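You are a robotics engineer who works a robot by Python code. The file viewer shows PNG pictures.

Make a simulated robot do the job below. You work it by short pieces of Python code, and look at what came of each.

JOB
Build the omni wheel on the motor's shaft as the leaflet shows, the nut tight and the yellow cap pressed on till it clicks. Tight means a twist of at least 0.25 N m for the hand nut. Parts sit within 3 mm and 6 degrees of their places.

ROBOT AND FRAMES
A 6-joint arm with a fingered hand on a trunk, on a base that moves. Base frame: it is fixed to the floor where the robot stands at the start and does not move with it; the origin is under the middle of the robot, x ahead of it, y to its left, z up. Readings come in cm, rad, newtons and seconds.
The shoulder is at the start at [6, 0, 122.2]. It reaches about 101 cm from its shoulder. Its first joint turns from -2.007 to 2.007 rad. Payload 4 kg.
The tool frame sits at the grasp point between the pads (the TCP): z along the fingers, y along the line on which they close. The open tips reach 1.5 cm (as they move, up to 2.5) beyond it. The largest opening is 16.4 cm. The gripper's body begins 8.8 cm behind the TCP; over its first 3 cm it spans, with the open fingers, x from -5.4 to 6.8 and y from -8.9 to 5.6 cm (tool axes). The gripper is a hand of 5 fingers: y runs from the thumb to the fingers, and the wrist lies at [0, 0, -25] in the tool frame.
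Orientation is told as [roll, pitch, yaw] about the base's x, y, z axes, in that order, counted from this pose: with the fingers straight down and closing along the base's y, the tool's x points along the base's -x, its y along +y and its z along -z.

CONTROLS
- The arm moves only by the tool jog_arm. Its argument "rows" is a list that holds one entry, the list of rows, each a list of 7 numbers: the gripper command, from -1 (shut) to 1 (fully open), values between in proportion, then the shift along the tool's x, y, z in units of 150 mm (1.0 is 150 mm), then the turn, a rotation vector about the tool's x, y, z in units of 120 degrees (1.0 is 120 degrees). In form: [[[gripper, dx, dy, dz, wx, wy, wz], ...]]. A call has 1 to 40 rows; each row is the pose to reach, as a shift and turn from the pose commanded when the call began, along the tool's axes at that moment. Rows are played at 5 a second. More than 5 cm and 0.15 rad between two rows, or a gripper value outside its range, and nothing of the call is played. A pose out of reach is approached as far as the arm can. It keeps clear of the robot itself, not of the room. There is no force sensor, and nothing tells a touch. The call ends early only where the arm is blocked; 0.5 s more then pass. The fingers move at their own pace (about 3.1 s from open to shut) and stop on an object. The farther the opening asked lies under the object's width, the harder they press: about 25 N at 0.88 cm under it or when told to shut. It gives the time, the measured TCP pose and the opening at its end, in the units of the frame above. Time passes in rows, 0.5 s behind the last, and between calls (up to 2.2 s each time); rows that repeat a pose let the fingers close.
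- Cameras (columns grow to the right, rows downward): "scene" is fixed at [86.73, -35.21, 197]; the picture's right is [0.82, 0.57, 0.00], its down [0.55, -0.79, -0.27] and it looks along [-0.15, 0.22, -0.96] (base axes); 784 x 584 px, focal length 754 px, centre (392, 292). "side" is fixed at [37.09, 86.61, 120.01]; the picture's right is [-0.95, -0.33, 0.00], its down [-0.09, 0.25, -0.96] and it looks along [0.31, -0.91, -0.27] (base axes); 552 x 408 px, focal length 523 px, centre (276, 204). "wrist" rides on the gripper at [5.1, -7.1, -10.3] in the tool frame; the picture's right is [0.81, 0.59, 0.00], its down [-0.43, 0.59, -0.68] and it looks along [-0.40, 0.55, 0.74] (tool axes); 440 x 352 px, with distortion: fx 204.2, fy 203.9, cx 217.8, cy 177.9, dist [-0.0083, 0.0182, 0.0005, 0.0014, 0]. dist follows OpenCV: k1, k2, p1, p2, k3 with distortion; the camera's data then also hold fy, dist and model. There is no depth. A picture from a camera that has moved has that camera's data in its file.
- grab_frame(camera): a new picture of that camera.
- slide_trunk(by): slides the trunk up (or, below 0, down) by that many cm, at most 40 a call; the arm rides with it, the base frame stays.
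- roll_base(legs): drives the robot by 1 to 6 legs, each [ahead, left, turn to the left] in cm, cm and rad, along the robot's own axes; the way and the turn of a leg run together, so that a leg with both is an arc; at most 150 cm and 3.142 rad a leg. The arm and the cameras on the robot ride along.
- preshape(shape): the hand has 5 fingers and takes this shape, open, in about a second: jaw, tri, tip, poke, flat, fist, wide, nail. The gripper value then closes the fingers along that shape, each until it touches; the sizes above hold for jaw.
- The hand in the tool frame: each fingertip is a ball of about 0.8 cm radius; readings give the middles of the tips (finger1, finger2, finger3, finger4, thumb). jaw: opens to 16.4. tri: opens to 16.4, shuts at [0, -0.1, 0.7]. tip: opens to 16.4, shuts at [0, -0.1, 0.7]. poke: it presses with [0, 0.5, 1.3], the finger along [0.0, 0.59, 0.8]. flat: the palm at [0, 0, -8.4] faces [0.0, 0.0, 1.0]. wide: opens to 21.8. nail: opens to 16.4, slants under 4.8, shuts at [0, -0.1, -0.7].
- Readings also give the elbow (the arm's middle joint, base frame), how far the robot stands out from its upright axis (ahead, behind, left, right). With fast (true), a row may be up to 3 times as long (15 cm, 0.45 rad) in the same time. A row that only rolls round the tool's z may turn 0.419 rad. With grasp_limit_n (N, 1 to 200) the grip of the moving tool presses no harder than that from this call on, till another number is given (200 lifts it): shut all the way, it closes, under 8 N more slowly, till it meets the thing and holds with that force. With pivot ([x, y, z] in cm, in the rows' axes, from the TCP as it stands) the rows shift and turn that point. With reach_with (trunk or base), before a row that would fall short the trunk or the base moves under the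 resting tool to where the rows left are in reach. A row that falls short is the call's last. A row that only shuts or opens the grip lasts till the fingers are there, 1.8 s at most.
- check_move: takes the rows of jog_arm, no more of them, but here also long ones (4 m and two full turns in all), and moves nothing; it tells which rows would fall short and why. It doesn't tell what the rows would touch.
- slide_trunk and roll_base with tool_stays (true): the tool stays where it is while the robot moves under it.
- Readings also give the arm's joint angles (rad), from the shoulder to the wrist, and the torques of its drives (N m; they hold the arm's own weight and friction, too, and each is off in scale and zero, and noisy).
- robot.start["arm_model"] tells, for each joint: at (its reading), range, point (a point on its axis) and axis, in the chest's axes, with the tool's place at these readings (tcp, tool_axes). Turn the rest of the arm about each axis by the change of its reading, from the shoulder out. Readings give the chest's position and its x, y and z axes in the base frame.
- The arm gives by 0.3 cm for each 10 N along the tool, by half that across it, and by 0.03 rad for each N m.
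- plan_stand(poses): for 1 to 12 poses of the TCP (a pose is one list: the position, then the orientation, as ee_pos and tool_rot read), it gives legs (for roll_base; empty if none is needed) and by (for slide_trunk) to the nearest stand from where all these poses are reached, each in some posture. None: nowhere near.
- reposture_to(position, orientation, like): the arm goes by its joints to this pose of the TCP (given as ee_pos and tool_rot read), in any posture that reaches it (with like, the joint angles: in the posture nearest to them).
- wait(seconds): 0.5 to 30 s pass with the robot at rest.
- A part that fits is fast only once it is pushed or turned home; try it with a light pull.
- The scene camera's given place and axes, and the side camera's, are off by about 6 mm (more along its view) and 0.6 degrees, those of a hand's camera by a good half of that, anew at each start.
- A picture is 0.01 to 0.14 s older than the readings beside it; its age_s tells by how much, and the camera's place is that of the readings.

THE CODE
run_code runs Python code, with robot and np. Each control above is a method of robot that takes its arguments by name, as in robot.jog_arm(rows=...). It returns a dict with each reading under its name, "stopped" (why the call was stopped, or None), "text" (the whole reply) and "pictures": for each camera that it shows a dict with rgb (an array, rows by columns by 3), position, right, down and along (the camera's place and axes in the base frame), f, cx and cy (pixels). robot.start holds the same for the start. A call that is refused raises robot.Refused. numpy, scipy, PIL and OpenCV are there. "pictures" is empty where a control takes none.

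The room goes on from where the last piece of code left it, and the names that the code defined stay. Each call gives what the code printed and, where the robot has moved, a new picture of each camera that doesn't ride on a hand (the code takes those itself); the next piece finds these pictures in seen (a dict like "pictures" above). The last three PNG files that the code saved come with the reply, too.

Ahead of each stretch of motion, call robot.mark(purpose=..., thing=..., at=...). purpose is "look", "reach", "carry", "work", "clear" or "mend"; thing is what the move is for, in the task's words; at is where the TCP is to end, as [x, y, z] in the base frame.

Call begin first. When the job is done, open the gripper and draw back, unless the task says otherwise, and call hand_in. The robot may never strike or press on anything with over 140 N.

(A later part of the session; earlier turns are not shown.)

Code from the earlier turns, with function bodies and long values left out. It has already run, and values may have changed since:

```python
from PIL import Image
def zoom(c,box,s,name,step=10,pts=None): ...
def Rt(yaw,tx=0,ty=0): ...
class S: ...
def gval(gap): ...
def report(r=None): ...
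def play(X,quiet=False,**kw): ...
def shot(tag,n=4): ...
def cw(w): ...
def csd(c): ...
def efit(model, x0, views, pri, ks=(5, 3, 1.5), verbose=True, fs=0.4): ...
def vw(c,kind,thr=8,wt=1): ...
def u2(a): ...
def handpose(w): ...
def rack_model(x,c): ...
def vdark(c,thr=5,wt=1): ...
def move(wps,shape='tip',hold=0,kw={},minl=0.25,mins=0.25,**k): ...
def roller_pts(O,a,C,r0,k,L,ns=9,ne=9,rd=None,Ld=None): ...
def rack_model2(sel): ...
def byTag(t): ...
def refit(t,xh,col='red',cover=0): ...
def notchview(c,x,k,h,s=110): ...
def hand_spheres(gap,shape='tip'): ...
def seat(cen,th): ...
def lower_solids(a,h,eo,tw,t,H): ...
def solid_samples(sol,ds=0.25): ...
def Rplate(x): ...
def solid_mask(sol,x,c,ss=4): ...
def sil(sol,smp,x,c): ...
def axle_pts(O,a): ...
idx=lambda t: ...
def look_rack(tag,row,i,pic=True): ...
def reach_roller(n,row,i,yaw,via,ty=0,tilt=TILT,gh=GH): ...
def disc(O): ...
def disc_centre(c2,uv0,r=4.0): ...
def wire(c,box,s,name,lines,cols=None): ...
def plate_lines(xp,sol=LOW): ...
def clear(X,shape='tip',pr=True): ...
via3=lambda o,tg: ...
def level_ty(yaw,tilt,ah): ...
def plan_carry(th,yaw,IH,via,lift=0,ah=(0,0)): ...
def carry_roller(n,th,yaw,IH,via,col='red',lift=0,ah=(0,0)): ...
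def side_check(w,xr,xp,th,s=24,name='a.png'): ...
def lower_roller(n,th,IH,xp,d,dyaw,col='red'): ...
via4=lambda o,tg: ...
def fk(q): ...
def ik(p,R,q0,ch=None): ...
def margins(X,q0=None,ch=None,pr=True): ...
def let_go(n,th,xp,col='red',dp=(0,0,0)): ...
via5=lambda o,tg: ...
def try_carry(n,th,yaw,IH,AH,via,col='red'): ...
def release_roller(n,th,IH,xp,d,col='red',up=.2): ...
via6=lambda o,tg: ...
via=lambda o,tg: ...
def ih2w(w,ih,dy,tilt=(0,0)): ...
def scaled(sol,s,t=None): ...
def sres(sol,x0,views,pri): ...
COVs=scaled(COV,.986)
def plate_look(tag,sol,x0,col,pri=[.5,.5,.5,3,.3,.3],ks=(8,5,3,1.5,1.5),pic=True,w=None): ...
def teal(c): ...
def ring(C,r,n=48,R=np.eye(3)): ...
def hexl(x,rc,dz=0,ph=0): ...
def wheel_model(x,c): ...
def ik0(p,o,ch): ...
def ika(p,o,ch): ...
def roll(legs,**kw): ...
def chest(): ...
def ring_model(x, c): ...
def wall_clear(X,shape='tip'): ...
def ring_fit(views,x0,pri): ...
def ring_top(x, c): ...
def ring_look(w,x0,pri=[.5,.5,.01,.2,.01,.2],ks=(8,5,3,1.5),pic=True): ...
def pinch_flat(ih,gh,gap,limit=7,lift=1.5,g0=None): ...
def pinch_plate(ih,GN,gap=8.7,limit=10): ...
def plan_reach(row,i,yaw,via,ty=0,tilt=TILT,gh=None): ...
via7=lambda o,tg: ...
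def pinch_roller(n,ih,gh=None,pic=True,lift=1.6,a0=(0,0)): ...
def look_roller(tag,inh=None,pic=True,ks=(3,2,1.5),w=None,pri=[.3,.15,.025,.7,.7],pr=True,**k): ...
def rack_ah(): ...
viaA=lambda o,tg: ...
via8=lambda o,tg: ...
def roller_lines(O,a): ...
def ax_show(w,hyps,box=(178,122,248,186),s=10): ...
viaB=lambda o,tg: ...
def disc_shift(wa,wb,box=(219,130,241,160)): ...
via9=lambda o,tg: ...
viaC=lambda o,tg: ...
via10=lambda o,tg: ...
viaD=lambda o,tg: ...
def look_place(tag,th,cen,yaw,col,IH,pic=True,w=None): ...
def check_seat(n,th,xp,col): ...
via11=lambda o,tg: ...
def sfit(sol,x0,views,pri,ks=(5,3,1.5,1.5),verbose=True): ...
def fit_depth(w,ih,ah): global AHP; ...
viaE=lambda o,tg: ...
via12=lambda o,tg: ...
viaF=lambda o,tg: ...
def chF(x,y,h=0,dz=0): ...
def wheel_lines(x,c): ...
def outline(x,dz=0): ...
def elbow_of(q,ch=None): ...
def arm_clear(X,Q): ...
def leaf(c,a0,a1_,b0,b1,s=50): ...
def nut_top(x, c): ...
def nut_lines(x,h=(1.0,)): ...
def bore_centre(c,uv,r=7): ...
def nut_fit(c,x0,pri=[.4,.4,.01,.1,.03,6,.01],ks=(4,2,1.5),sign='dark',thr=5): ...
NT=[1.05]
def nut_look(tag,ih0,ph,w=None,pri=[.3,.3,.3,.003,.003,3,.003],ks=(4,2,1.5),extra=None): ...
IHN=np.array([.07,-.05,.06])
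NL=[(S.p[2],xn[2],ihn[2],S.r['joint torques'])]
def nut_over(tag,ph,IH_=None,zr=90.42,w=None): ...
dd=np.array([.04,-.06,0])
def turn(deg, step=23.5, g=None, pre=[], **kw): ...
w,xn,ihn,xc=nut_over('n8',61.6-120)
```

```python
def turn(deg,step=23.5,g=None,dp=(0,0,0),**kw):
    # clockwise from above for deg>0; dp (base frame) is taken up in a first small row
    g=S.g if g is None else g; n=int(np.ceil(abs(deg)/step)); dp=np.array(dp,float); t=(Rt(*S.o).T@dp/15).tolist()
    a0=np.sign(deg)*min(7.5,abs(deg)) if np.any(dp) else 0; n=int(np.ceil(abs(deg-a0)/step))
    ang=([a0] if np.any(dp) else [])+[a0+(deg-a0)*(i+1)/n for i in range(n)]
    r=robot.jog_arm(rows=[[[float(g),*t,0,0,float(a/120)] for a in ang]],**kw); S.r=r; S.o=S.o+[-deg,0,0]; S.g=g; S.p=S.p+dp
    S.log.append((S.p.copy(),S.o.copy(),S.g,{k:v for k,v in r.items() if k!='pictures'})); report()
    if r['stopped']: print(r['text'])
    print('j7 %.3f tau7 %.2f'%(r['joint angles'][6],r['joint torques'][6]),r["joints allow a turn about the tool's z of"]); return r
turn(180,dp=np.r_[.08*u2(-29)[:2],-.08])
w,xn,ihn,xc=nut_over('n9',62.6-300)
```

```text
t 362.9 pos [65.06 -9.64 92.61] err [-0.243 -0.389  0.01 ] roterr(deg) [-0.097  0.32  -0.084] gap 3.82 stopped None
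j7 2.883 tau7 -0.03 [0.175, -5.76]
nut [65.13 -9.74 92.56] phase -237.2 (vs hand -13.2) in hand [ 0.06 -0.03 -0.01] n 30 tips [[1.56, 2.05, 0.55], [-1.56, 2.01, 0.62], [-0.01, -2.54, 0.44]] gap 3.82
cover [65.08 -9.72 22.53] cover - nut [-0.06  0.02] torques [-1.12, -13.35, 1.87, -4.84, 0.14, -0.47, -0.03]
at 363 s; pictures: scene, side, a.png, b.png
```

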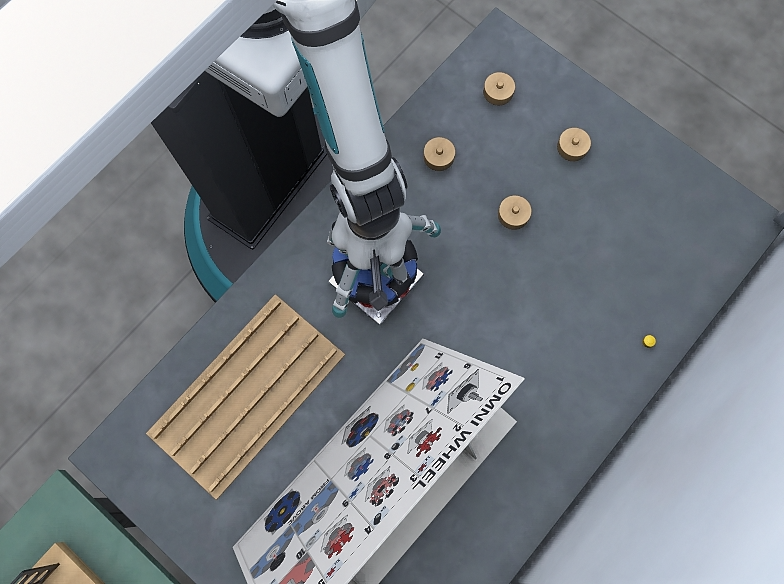

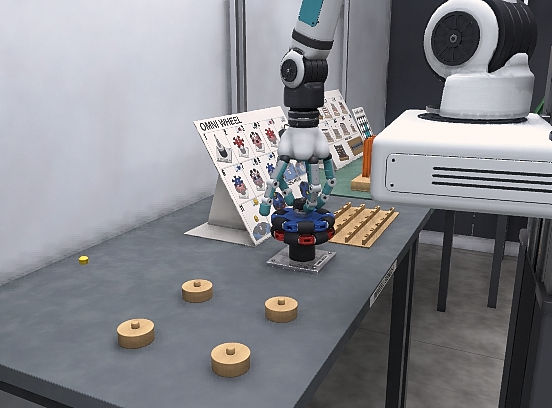

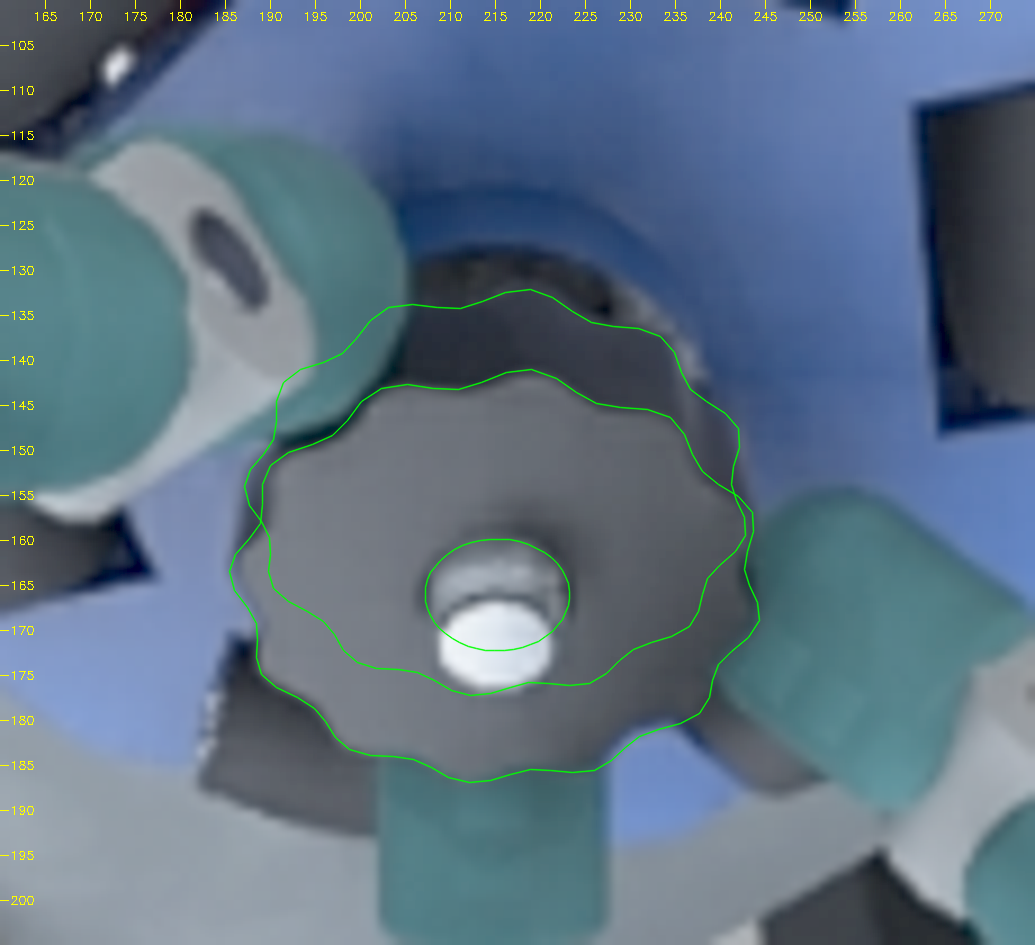

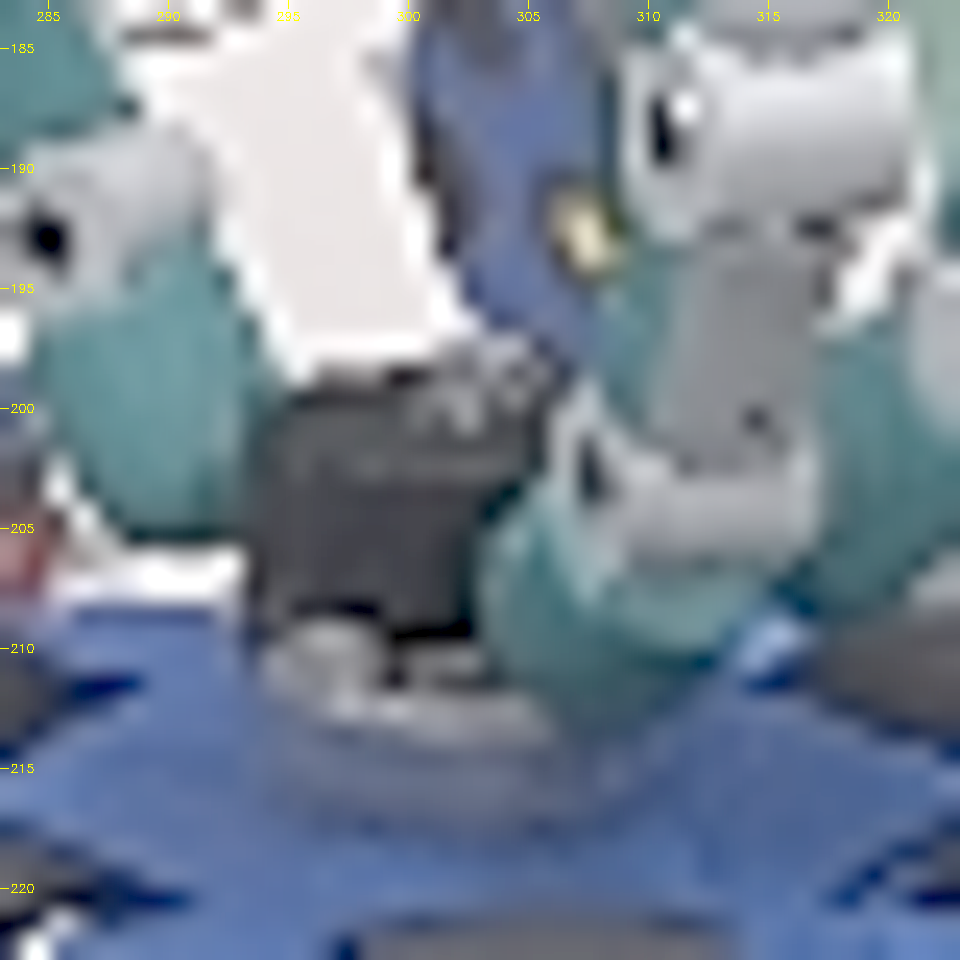

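```python
def rewind(deg,dp=(0,0,0),limit=8,gap=2.6):
    n=int(np.ceil(deg/23.7)); t=(Rt(*S.o).T@np.array(dp,float)/15).tolist(); go_,gc=gval(5.0),gval(gap)
    rows=[[go_,0,0,0,0,0,0],[go_,*t,0,0,-7.5/120]]+[[go_,*t,0,0,-(7.5+(deg-7.5)*(i+1)/n)/120] for i in range(n)]
    rows+=[[go_,*t,0,0,-deg/120]]+[[gc,*t,0,0,-deg/120]]*2
    r=robot.jog_arm(rows=[rows],grasp_limit_n=limit); S.r=r; S.o=S.o+[deg,0,0]; S.g=gc; S.p=S.p+np.array(dp)
    S.log.append((S.p.copy(),S.o.copy(),S.g,{k:v for k,v in r.items() if k!='pictures'})); report()
    if r['stopped']: print(r['text'])
    print('j7 %.3f tau7 %.2f'%(r['joint angles'][6],r['joint torques'][6]),r["joints allow a turn about the tool's z of"]); return r
rewind(330,dp=(0,0,-.02))
w,xn,ihn,xc=nut_over('n10',xn[5]+360)
```

```text
t 368.9 pos [65.17 -9.6  92.36] err [-0.133 -0.349 -0.22 ] roterr(deg) [-0.125  0.201 -0.221] gap 3.55 stopped None
j7 -2.878 tau7 -0.09 [5.934, 0.0]
nut [65.04 -9.68 92.57] phase 121.9 (vs hand -14.1) in hand [ 0.09  0.04 -0.11] n 21 tips [[1.51, 2.05, 0.59], [-1.49, 2.16, 0.51], [0.1, -2.42, 0.65]] gap 3.55
cover [65.04 -9.66 22.42] cover - nut [-0.    0.02] torques [-0.68, -13.82, 1.73, -5.19, 0.08, -0.27, -0.09]
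at 369 s; pictures: scene, side, a.png, b.png
```

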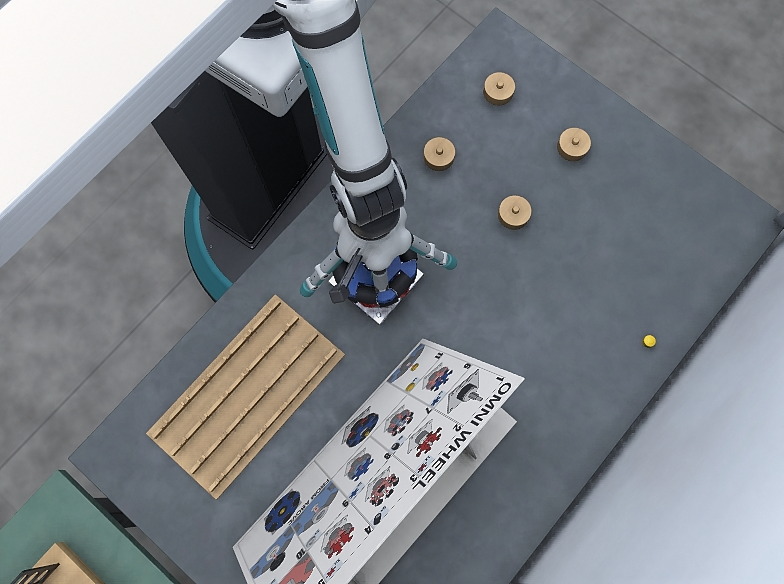

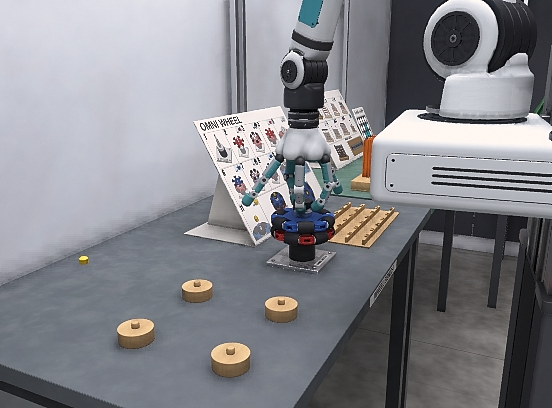

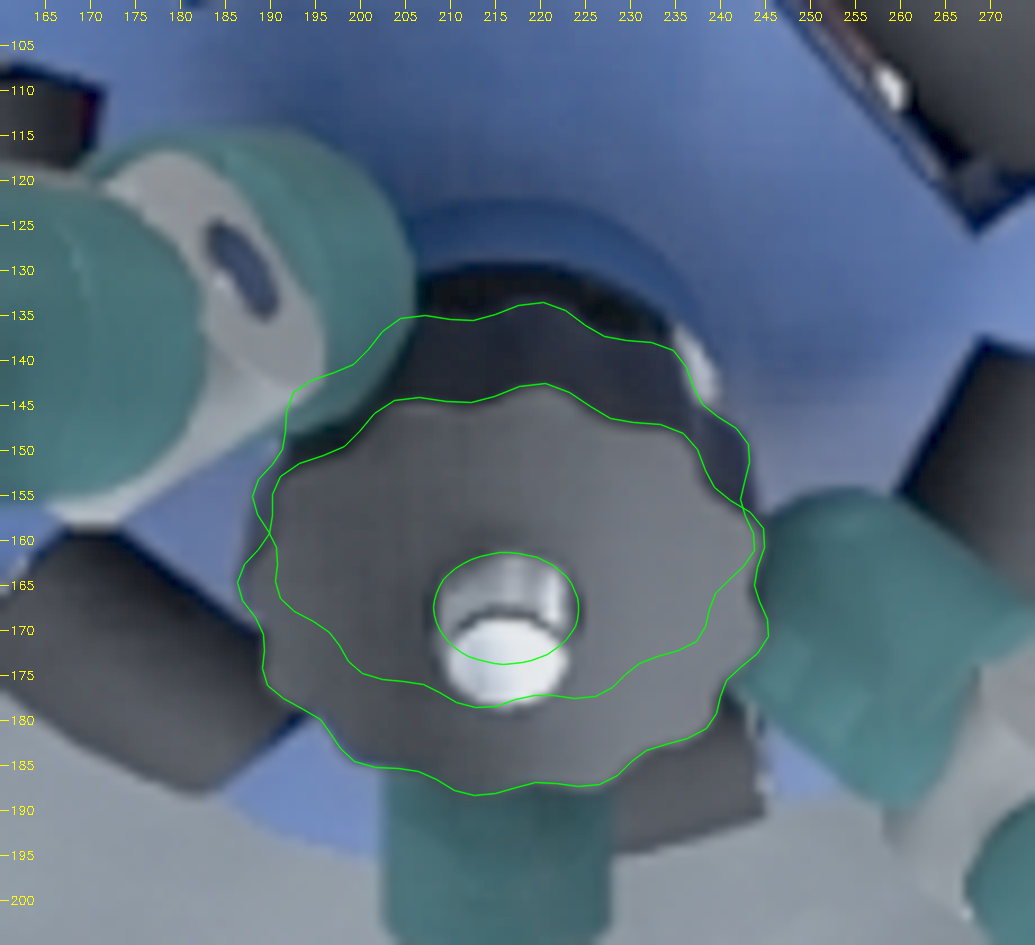

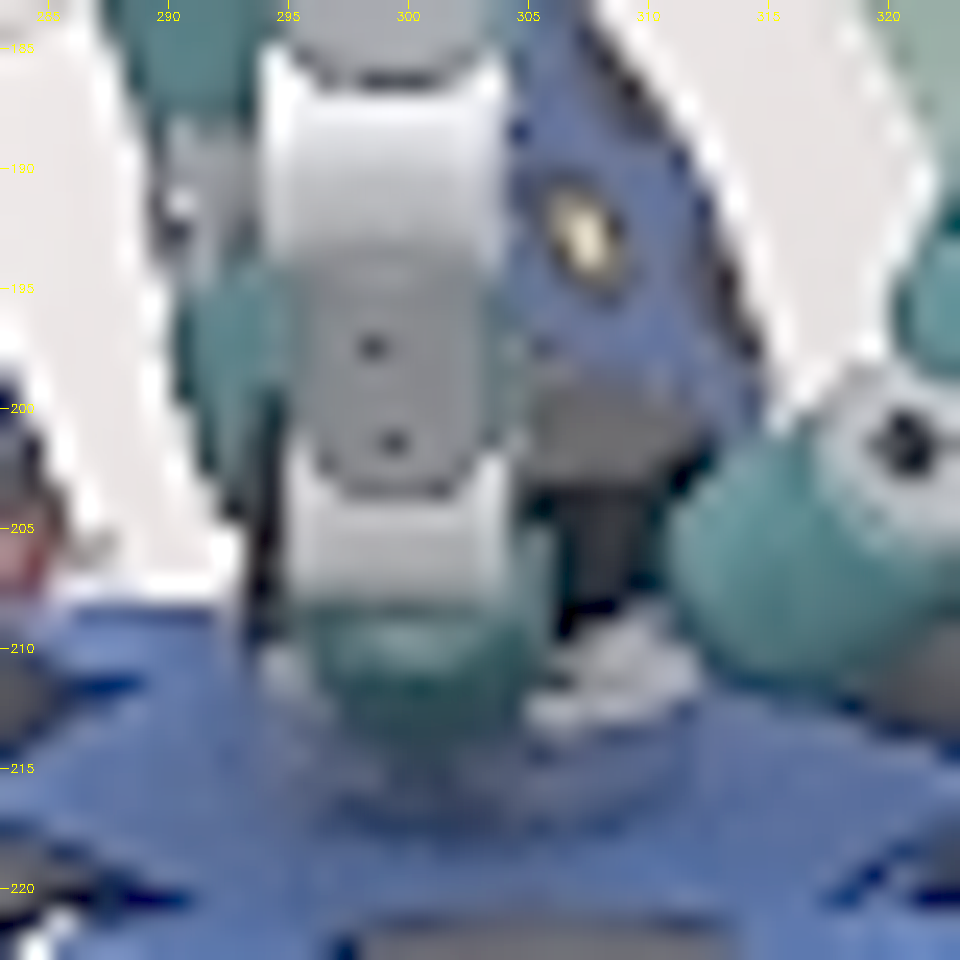

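```python
turn(330,dp=(0,0,-.1))
w,xn,ihn,xc=nut_over('n11',xn[5]-330,IH_=np.array([.06,.02,-.08]))
```

```text
t 372.5 pos [65.03 -9.59 92.2 ] err [-0.273 -0.339 -0.28 ] roterr(deg) [-0.222  0.292 -0.37 ] gap 3.56 stopped None
j7 2.889 tau7 -0.04 [0.175, -5.76]
nut [65.1  -9.63 92.42] phase -206.6 (vs hand -12.6) in hand [ 0.07 -0.   -0.14] n 31 tips [[1.51, 2.05, 0.59], [-1.57, 2.02, 0.61], [-0.02, -2.49, 0.62]] gap 3.56
cover [65.03 -9.62 22.54] cover - nut [-0.07  0.02] torques [-0.81, -14.27, 1.69, -5.57, 0.03, -0.28, -0.04]
at 372 s; pictures: scene, side, a.png, b.png
```

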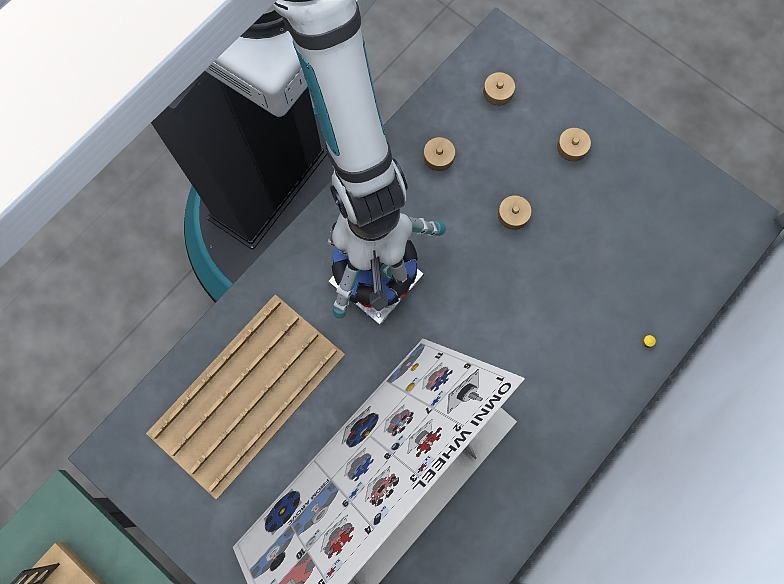

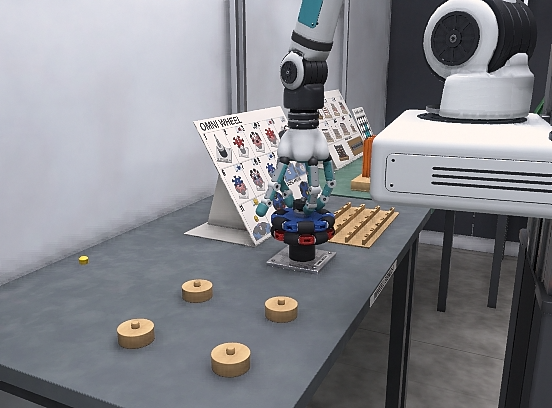

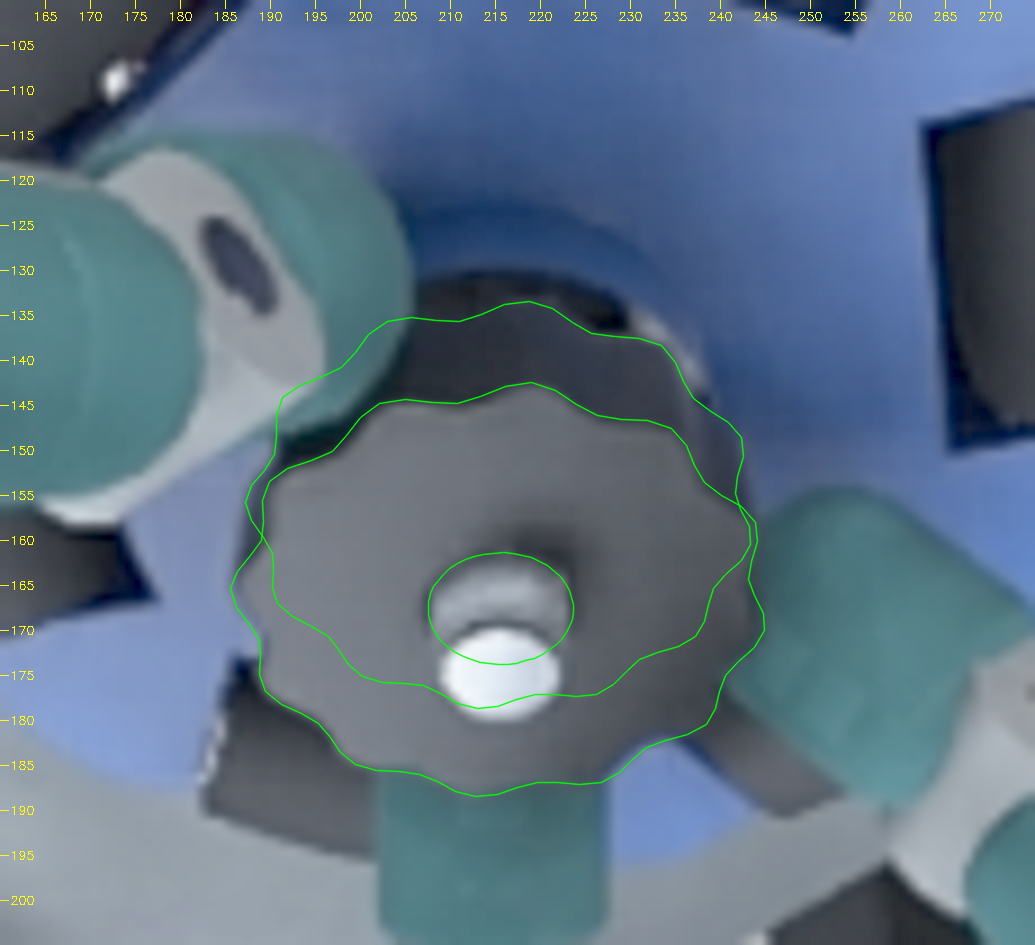

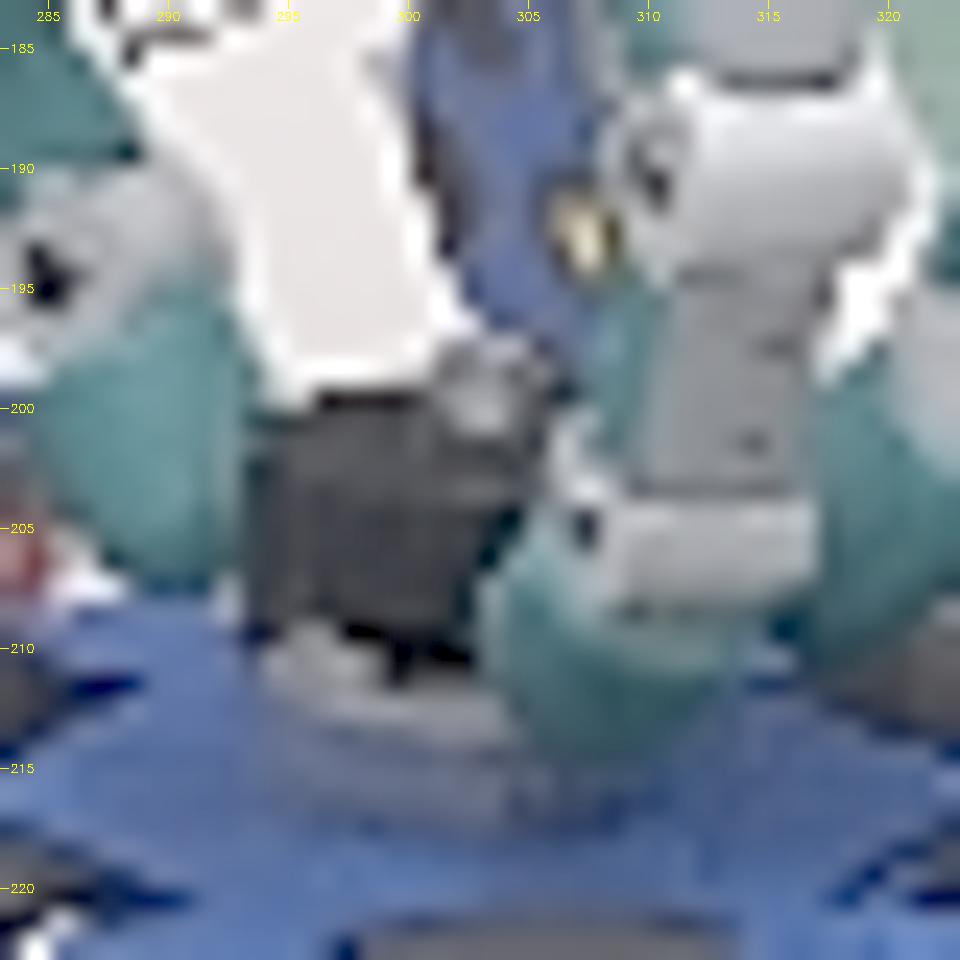

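```python
rewind(330,dp=(0,0,-.02))
turn(330,dp=(0,0,-.12))
w,xn,ihn,xc=nut_over('n12',S.o[0]-13+90,IH_=np.array([.06,0,-.08]))
```

```text
t 378.7 pos [65.08 -9.63 92.24] err [-0.223 -0.379 -0.22 ] roterr(deg) [-0.087  0.323  0.065] gap 3.39 stopped None
j7 -2.876 tau7 -0.02 [5.934, 0.0]
t 382.2 pos [65.01 -9.58 92.24] err [-0.293 -0.329 -0.1  ] roterr(deg) [-0.028  0.361 -0.141] gap 3.39 stopped None
j7 2.880 tau7 -0.09 [0.175, -5.76]
nut [65.02 -9.68 92.36] phase -206.8 (vs hand -12.8) in hand [ 0.07  0.03 -0.11] n 34 tips [[1.51, 2.05, 0.59], [-1.54, 2.04, 0.7], [0.03, -2.45, 0.55]] gap 3.39
cover [64.92 -9.6  22.48] cover - nut [-0.09  0.08] torques [-0.93, -15.1, 1.67, -5.86, -0.04, -0.57, -0.09]
at 382 s; pictures: scene, side, a.png, b.png
```

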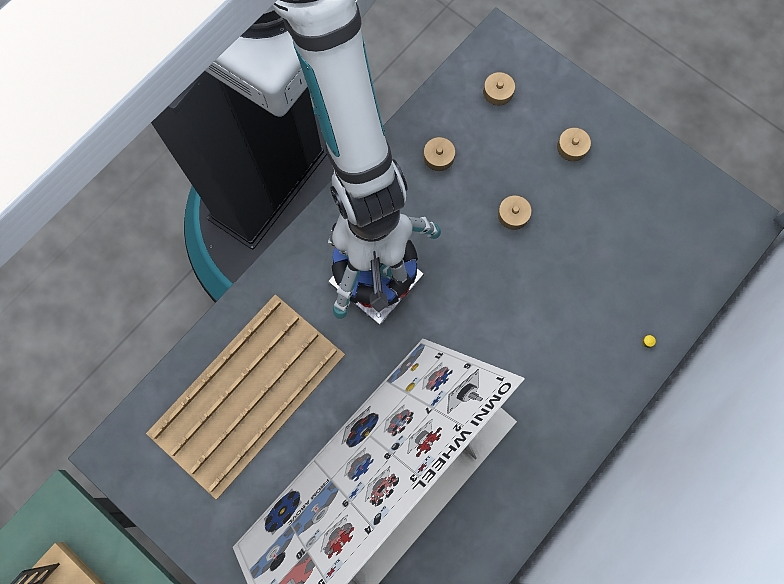

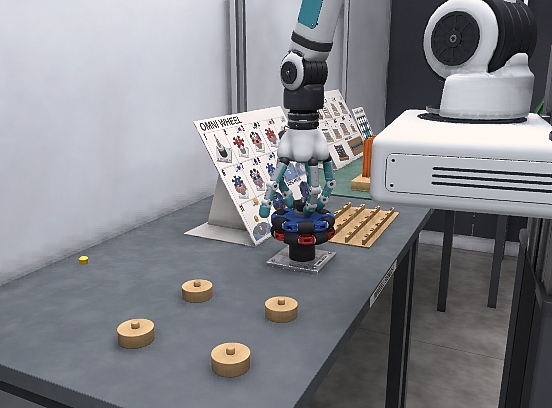

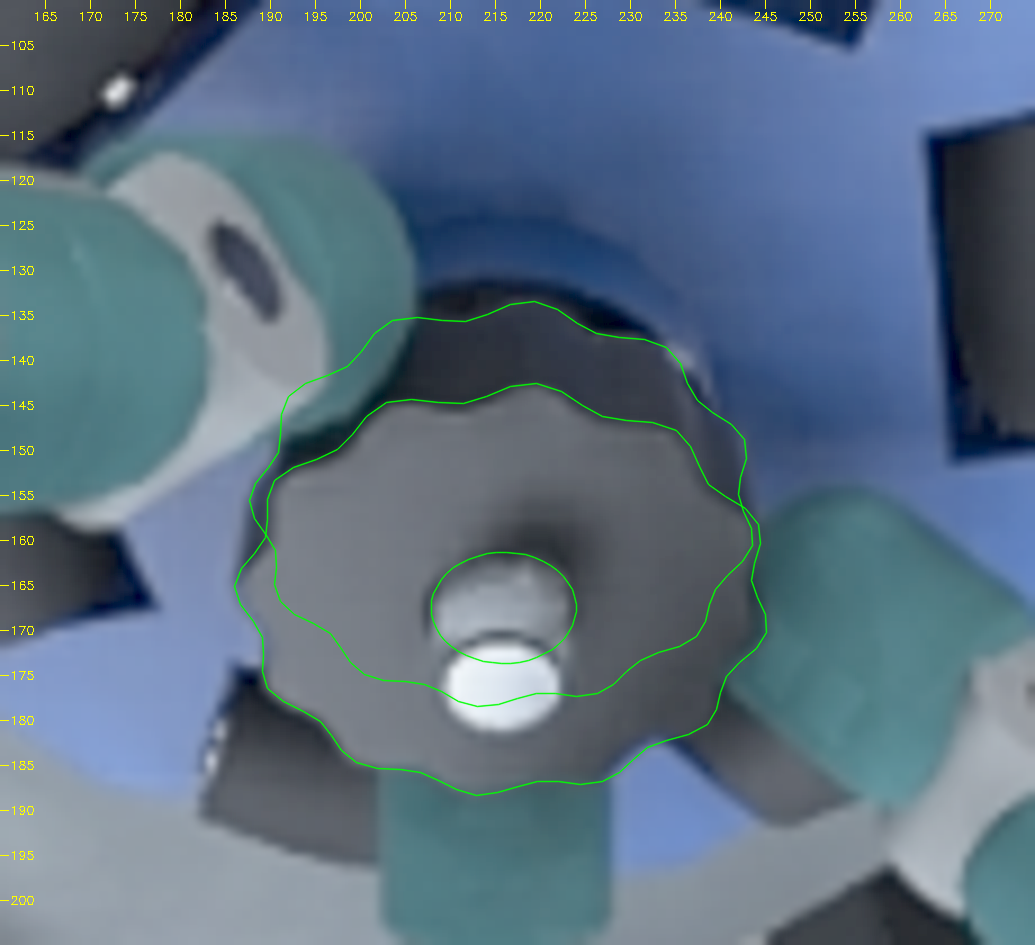

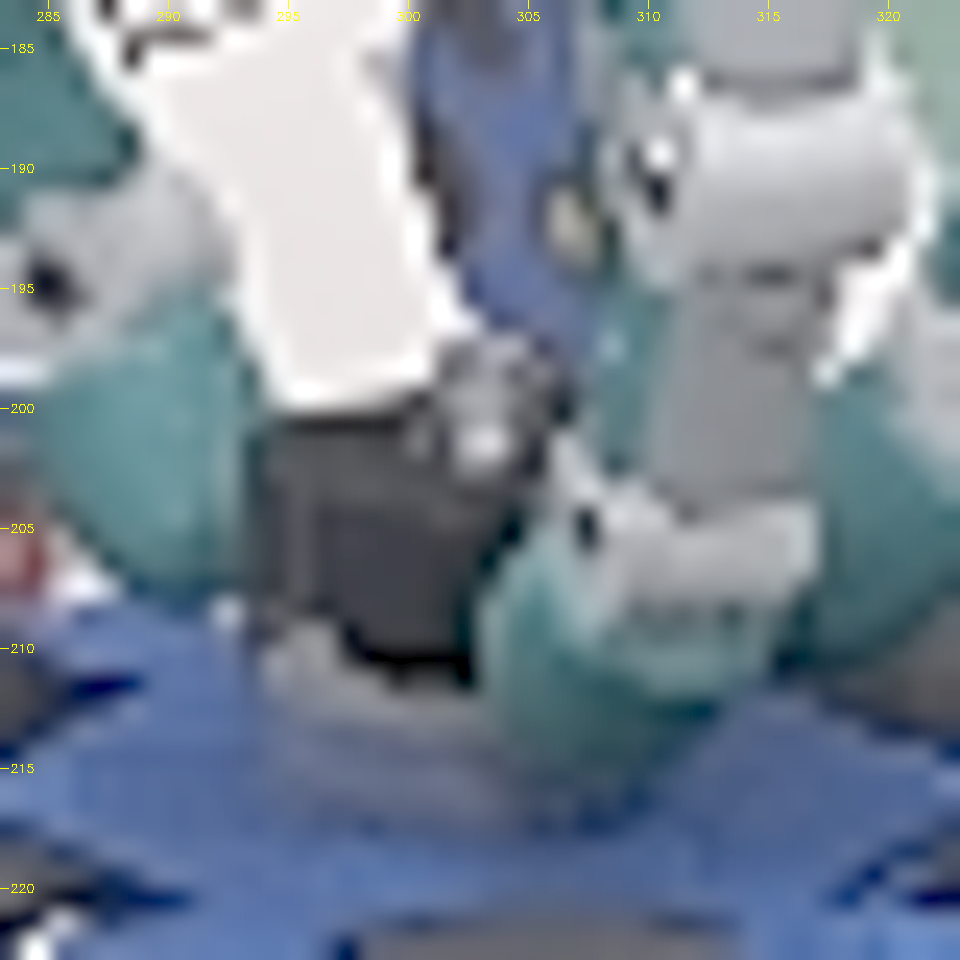

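```python
def seated(r): return r['joint torques'][6]>.1 or r['joint torques'][6]<-.22 or r['stopped']
rewind(330,dp=(0,0,-.04))
for i in range(2):
    r=turn(165,dp=(0,0,-.07))
    w,xn,ihn,xc=nut_over('n13%d'%i,S.o[0]-13+90,IH_=np.array([.06,0,-.08]))
    if seated(r) or abs((xn[5]-S.o[0]+15)%30-15+13)>4: break
```

```text
t 388.3 pos [65.02 -9.58 92.23] err [-0.283 -0.329 -0.07 ] roterr(deg) [-0.082  0.08  -0.163] gap 3.44 stopped None
j7 -2.887 tau7 -0.06 [5.934, 0.0]
t 390.6 pos [65.12 -9.61 92.25] err [-0.183 -0.359  0.02 ] roterr(deg) [ 0.039  0.306 -0.29 ] gap 3.46 stopped None
j7 -0.003 tau7 -0.07 [2.967, -2.967]
nut [65.13 -9.5  92.31] phase -42.1 (vs hand -13.1) in hand [ 0.05 -0.06 -0.1 ] n 50 tips [[1.55, 1.98, 0.58], [-1.5, 2.08, 0.64], [-0.03, -2.41, 0.74]] gap 3.46
cover [65.14 -9.54 22.4 ] cover - nut [ 0.01 -0.04] torques [-1.27, -14.24, 1.66, -6.43, 0.16, -0.65, -0.07]
t 392.6 pos [65.05 -9.66 91.98] err [-0.253 -0.409 -0.18 ] roterr(deg) [-0.153  0.098 -0.255] gap 3.5 stopped None
j7 2.889 tau7 -0.01 [0.175, -5.934]
nut [65.06 -9.72 92.22] phase -205.7 (vs hand -11.7) in hand [ 0.11  0.05 -0.16] n 34 tips [[1.59, 2.13, 0.59], [-1.53, 2.06, 0.74], [-0.02, -2.38, 0.61]] gap 3.5
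cover [64.97 -9.66 22.55] cover - nut [-0.09  0.06] torques [-1.11, -14.13, 1.81, -5.1, 0.05, -0.77, -0.01]
at 393 s; pictures: scene, side, a.png, b.png
```

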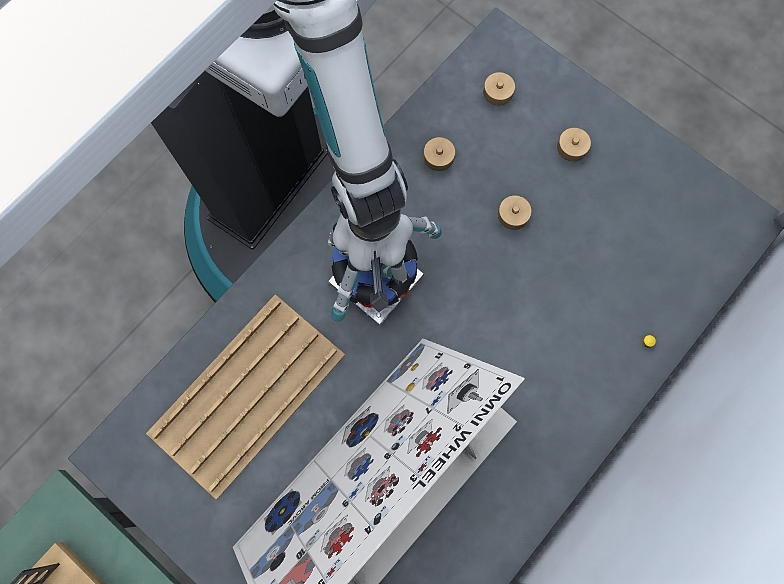

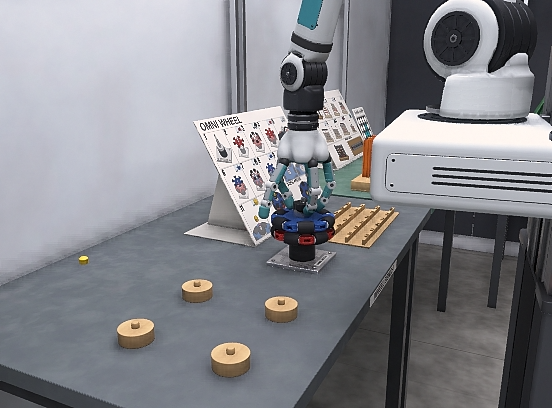

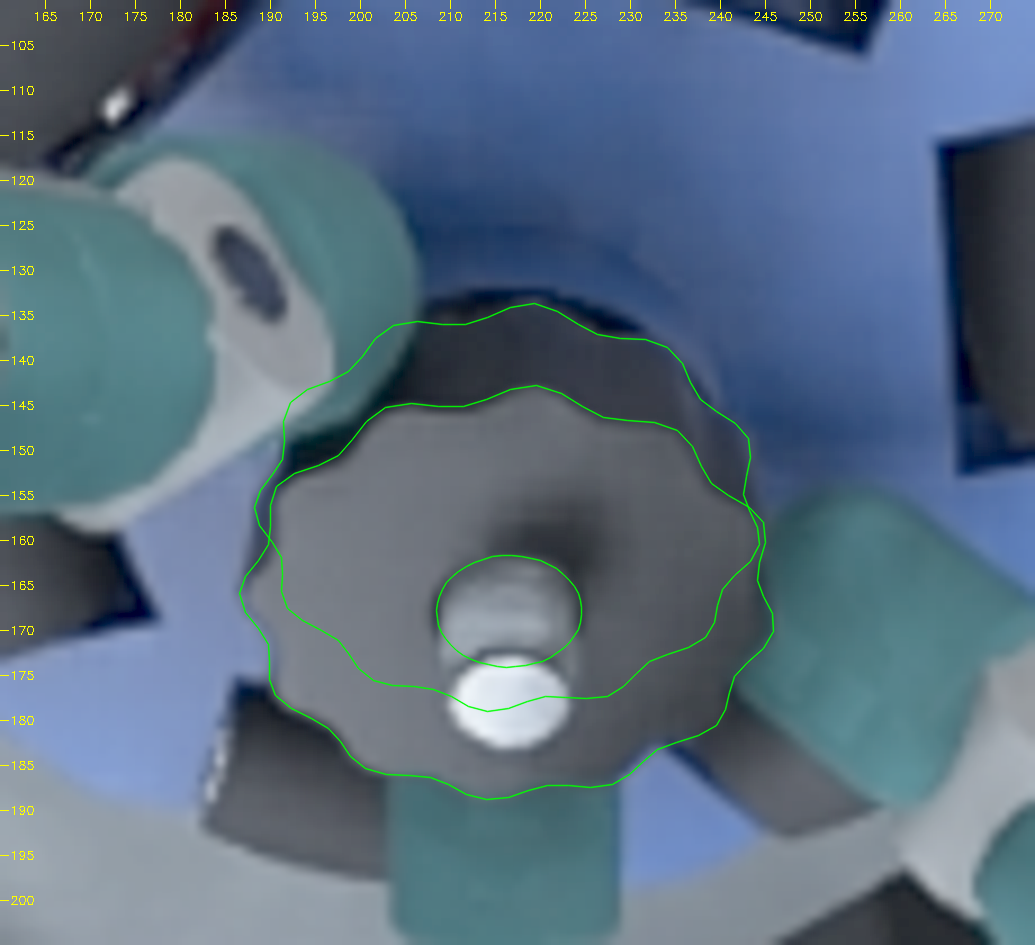

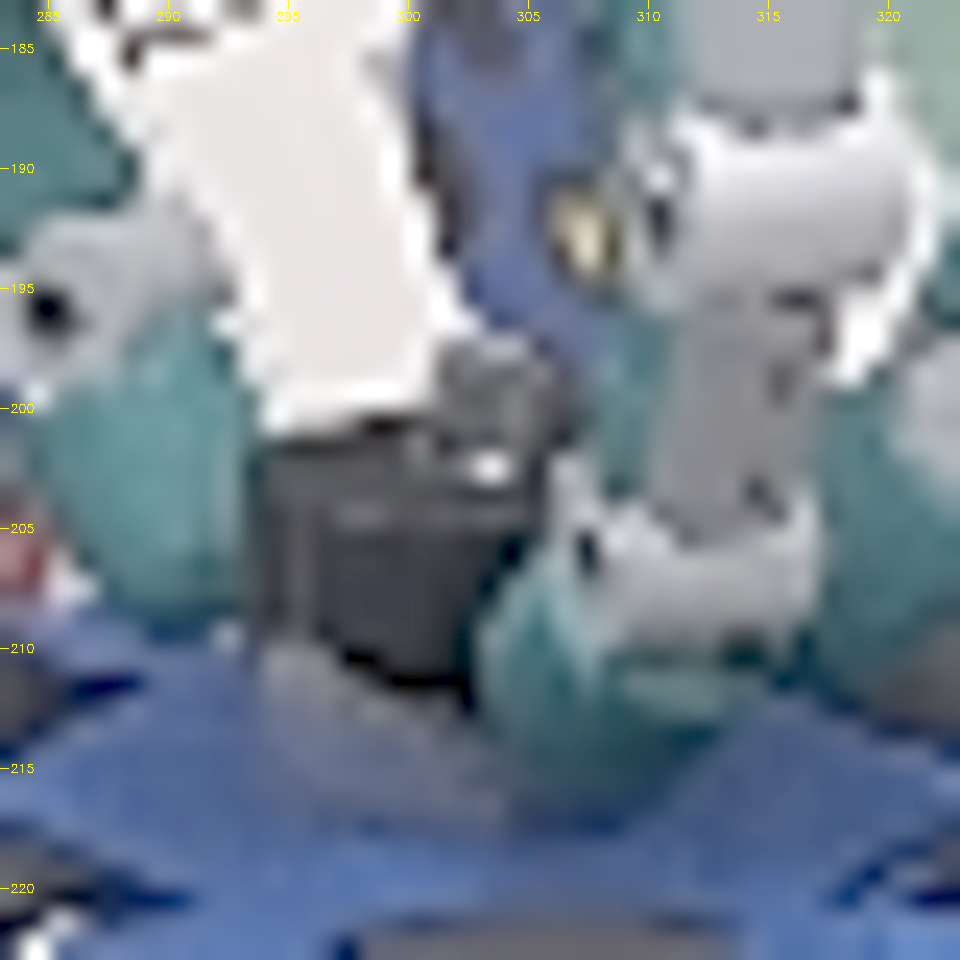

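```python
rewind(330,dp=np.r_[-.05*u2(-29)[:2],.03])
for i in range(3):
    r=turn(110,dp=(0,0,-.04))
    w,xn,ihn,xc=nut_over('n14%d'%i,S.o[0]-13+90,IH_=np.array([.06,0,-.08]))
    if seated(r) or abs((xn[5]-S.o[0]+15)%30-15+13)>4: break
```

```text
t 398.8 pos [65.   -9.71 92.01] err [-0.26  -0.483 -0.18 ] roterr(deg) [-0.004  0.243 -0.106] gap 3.62 stopped None
j7 -2.890 tau7 -0.02 [5.934, 0.0]
t 400.5 pos [65.13 -9.53 92.  ] err [-0.13  -0.303 -0.15 ] roterr(deg) [-0.125  0.258 -0.171] gap 3.57 stopped None
j7 -0.949 tau7 -0.01 [4.014, -2.094]
nut [64.98 -9.56 92.1 ] phase 15.2 (vs hand -10.8) in hand [ 0.02 -0.07 -0.07] n 55 tips [[1.52, 1.99, 0.62], [-1.45, 2.0, 0.68], [-0.02, -2.53, 0.64]] gap 3.57
cover [64.99 -9.57 22.38] cover - nut [ 0.02 -0.01] torques [-1.99, -13.52, 1.74, -4.5, 0.26, 0.19, -0.01]
t 402.1 pos [64.97 -9.57 92.03] err [-0.29  -0.343 -0.08 ] roterr(deg) [-0.094  0.336  0.337] gap 3.61 stopped None
j7 0.956 tau7 0.10 [2.094, -4.014]
nut [65.24 -9.48 92.2 ] phase -100.0 (vs hand 14.0) in hand [ 0.14 -0.03 -0.15] n 51 tips [[1.83, 1.95, 0.6], [-1.56, 2.07, 0.59], [-0.02, -2.53, 0.64]] gap 3.61
cover [65.2  -9.57 22.42] cover - nut [-0.04 -0.09] torques [-1.48, -14.42, 1.73, -5.21, 0.34, -0.58, 0.1]
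at 402 s; pictures: scene, side, a.png, b.png
```

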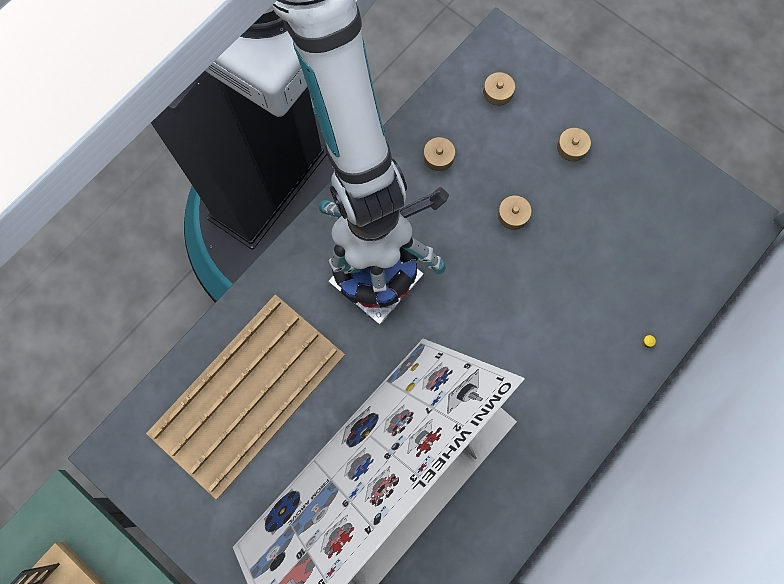

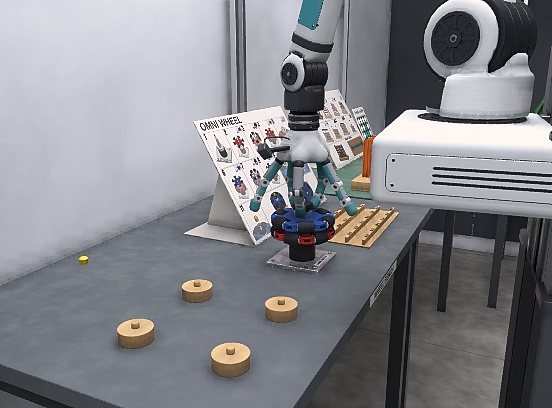

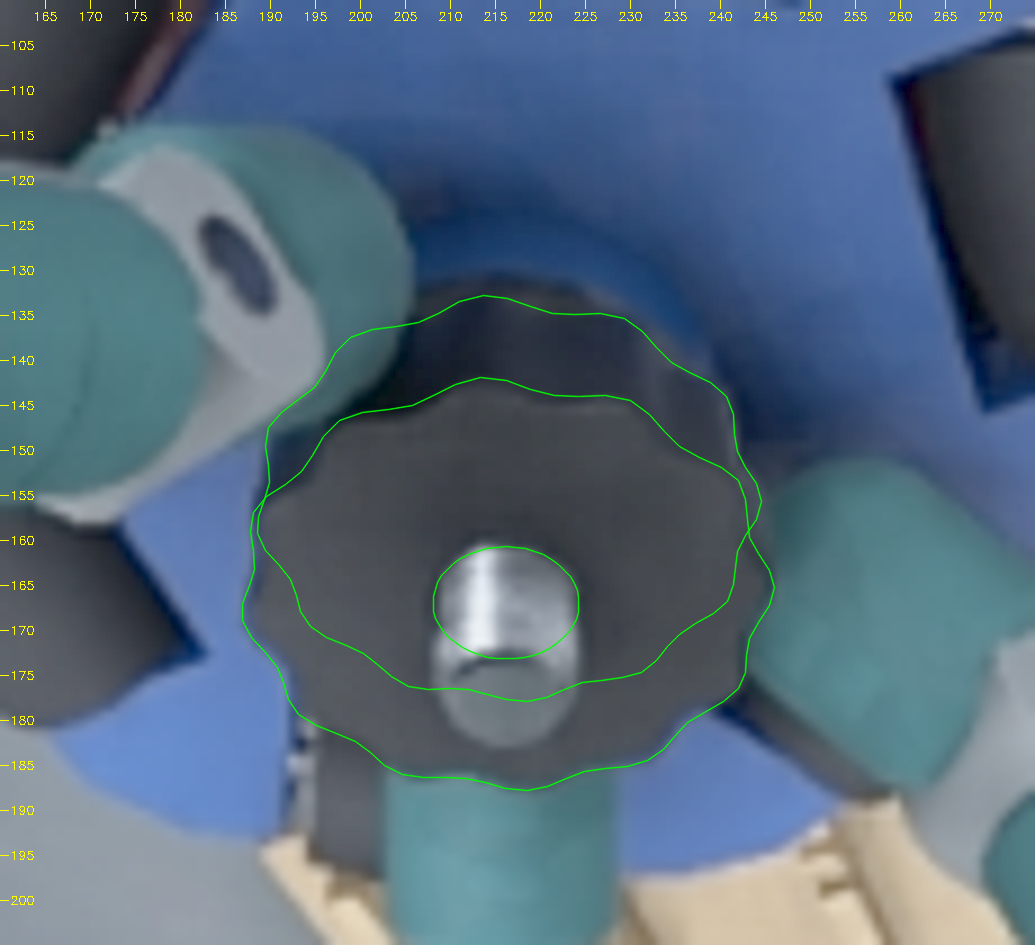

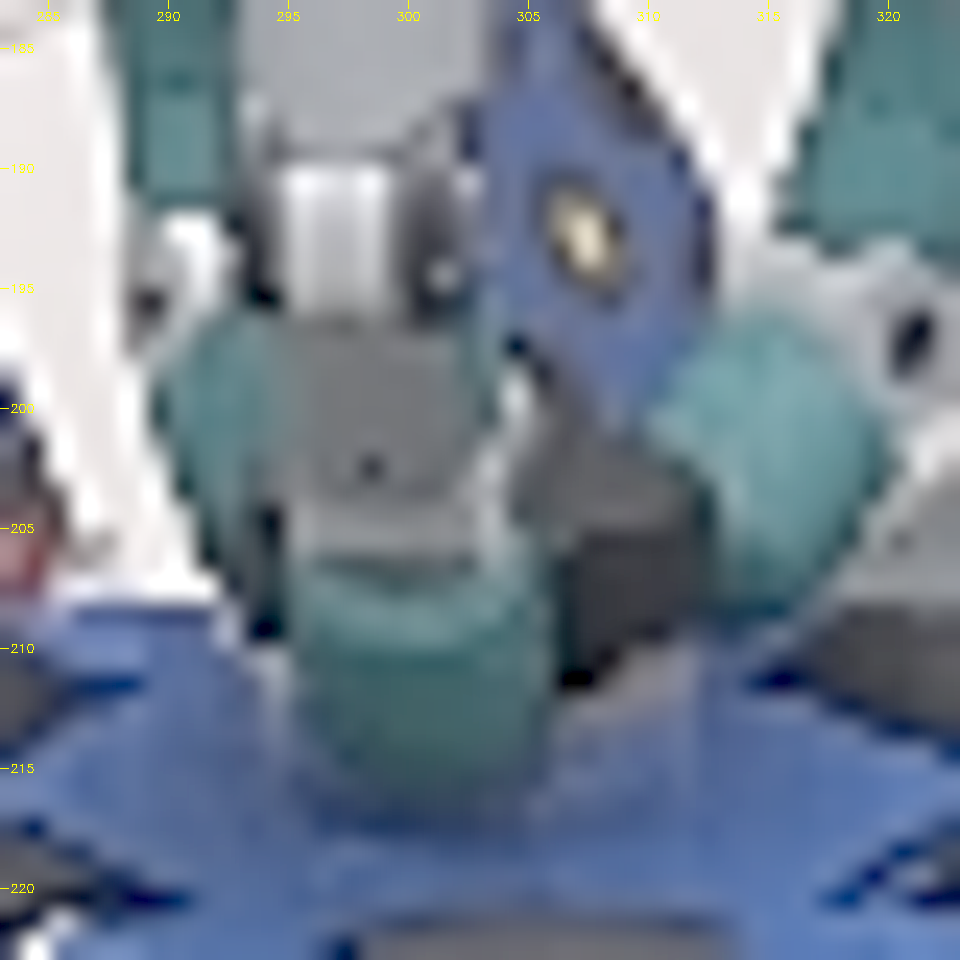

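```python
base7=np.mean([l[3]['joint torques'][6] for l in S.log[-30:-1]]); print('tau7 zero',base7,np.std([l[3]['joint torques'][6] for l in S.log[-30:-1]]))
def nut_phase(w,ph0):
    c=cw(w); p,R=handpose(w); out=[]
    for ph in (ph0-10,ph0,ph0+10):
        def m(x,c):
            P,T,N=nut_top(x,c); t=np.radians(np.arange(72)*5.+ph); near=np.c_[np.cos(t),np.sin(t),0*t]@(c['position']-x[:3])>.3*10
            N=N.copy(); N[near]*=-1; return P,T,N
        x,E=efit(m,[*(p+R@np.array([.08,-.02,-.1])),1.9,.075,ph,.535],[vw(c,'dark',3)],[.15,.15,.08,.0003,.0003,8,.003],ks=(2,1.5),verbose=False); out.append(round(x[5]%30,1))
    return out
r=robot.jog_arm(rows=[[[gval(2.4),0,0,0,0,0,0]]*2+[[gval(2.4),0,0,0,0,0,a/120] for a in(4,8,12)]],grasp_limit_n=22); S.r=r; S.o=S.o+[-12,0,0]; S.g=gval(2.4); report()
print(r['joint torques'],r['fingertips'])
w,xn,ihn,xc=nut_over('n15',xn[5]-5,IH_=np.array([.1,0,-.12]))
```

```text
tau7 zero -0.049310344827586214 0.03713266379578429
t 403.5 pos [65.23 -9.59 92.03] err [-0.03  -0.363 -0.08 ] roterr(deg) [-0.034  0.234  0.351] gap 3.52 stopped None
[-0.35, -13.87, 1.81, -4.73, 0.17, 0.0, 0.21] [[8.87, -2.89, 0.54], [1.69, 1.72, 0.6], [-1.46, 2.15, 0.63], [-9.63, -3.16, 0.2], [-0.03, -2.25, 0.59]]
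nut [65.37 -9.46 92.22] phase -106.6 (vs hand -10.6) in hand [ 0.08 -0.11 -0.18] n 32 tips [[1.69, 1.72, 0.6], [-1.46, 2.15, 0.63], [-0.03, -2.25, 0.59]] gap 3.52
cover [65.17 -9.62 22.29] cover - nut [-0.2  -0.16] torques [-0.35, -13.87, 1.81, -4.73, 0.17, 0.0, 0.21]
at 403 s; pictures: scene, side, a.png, b.png
```

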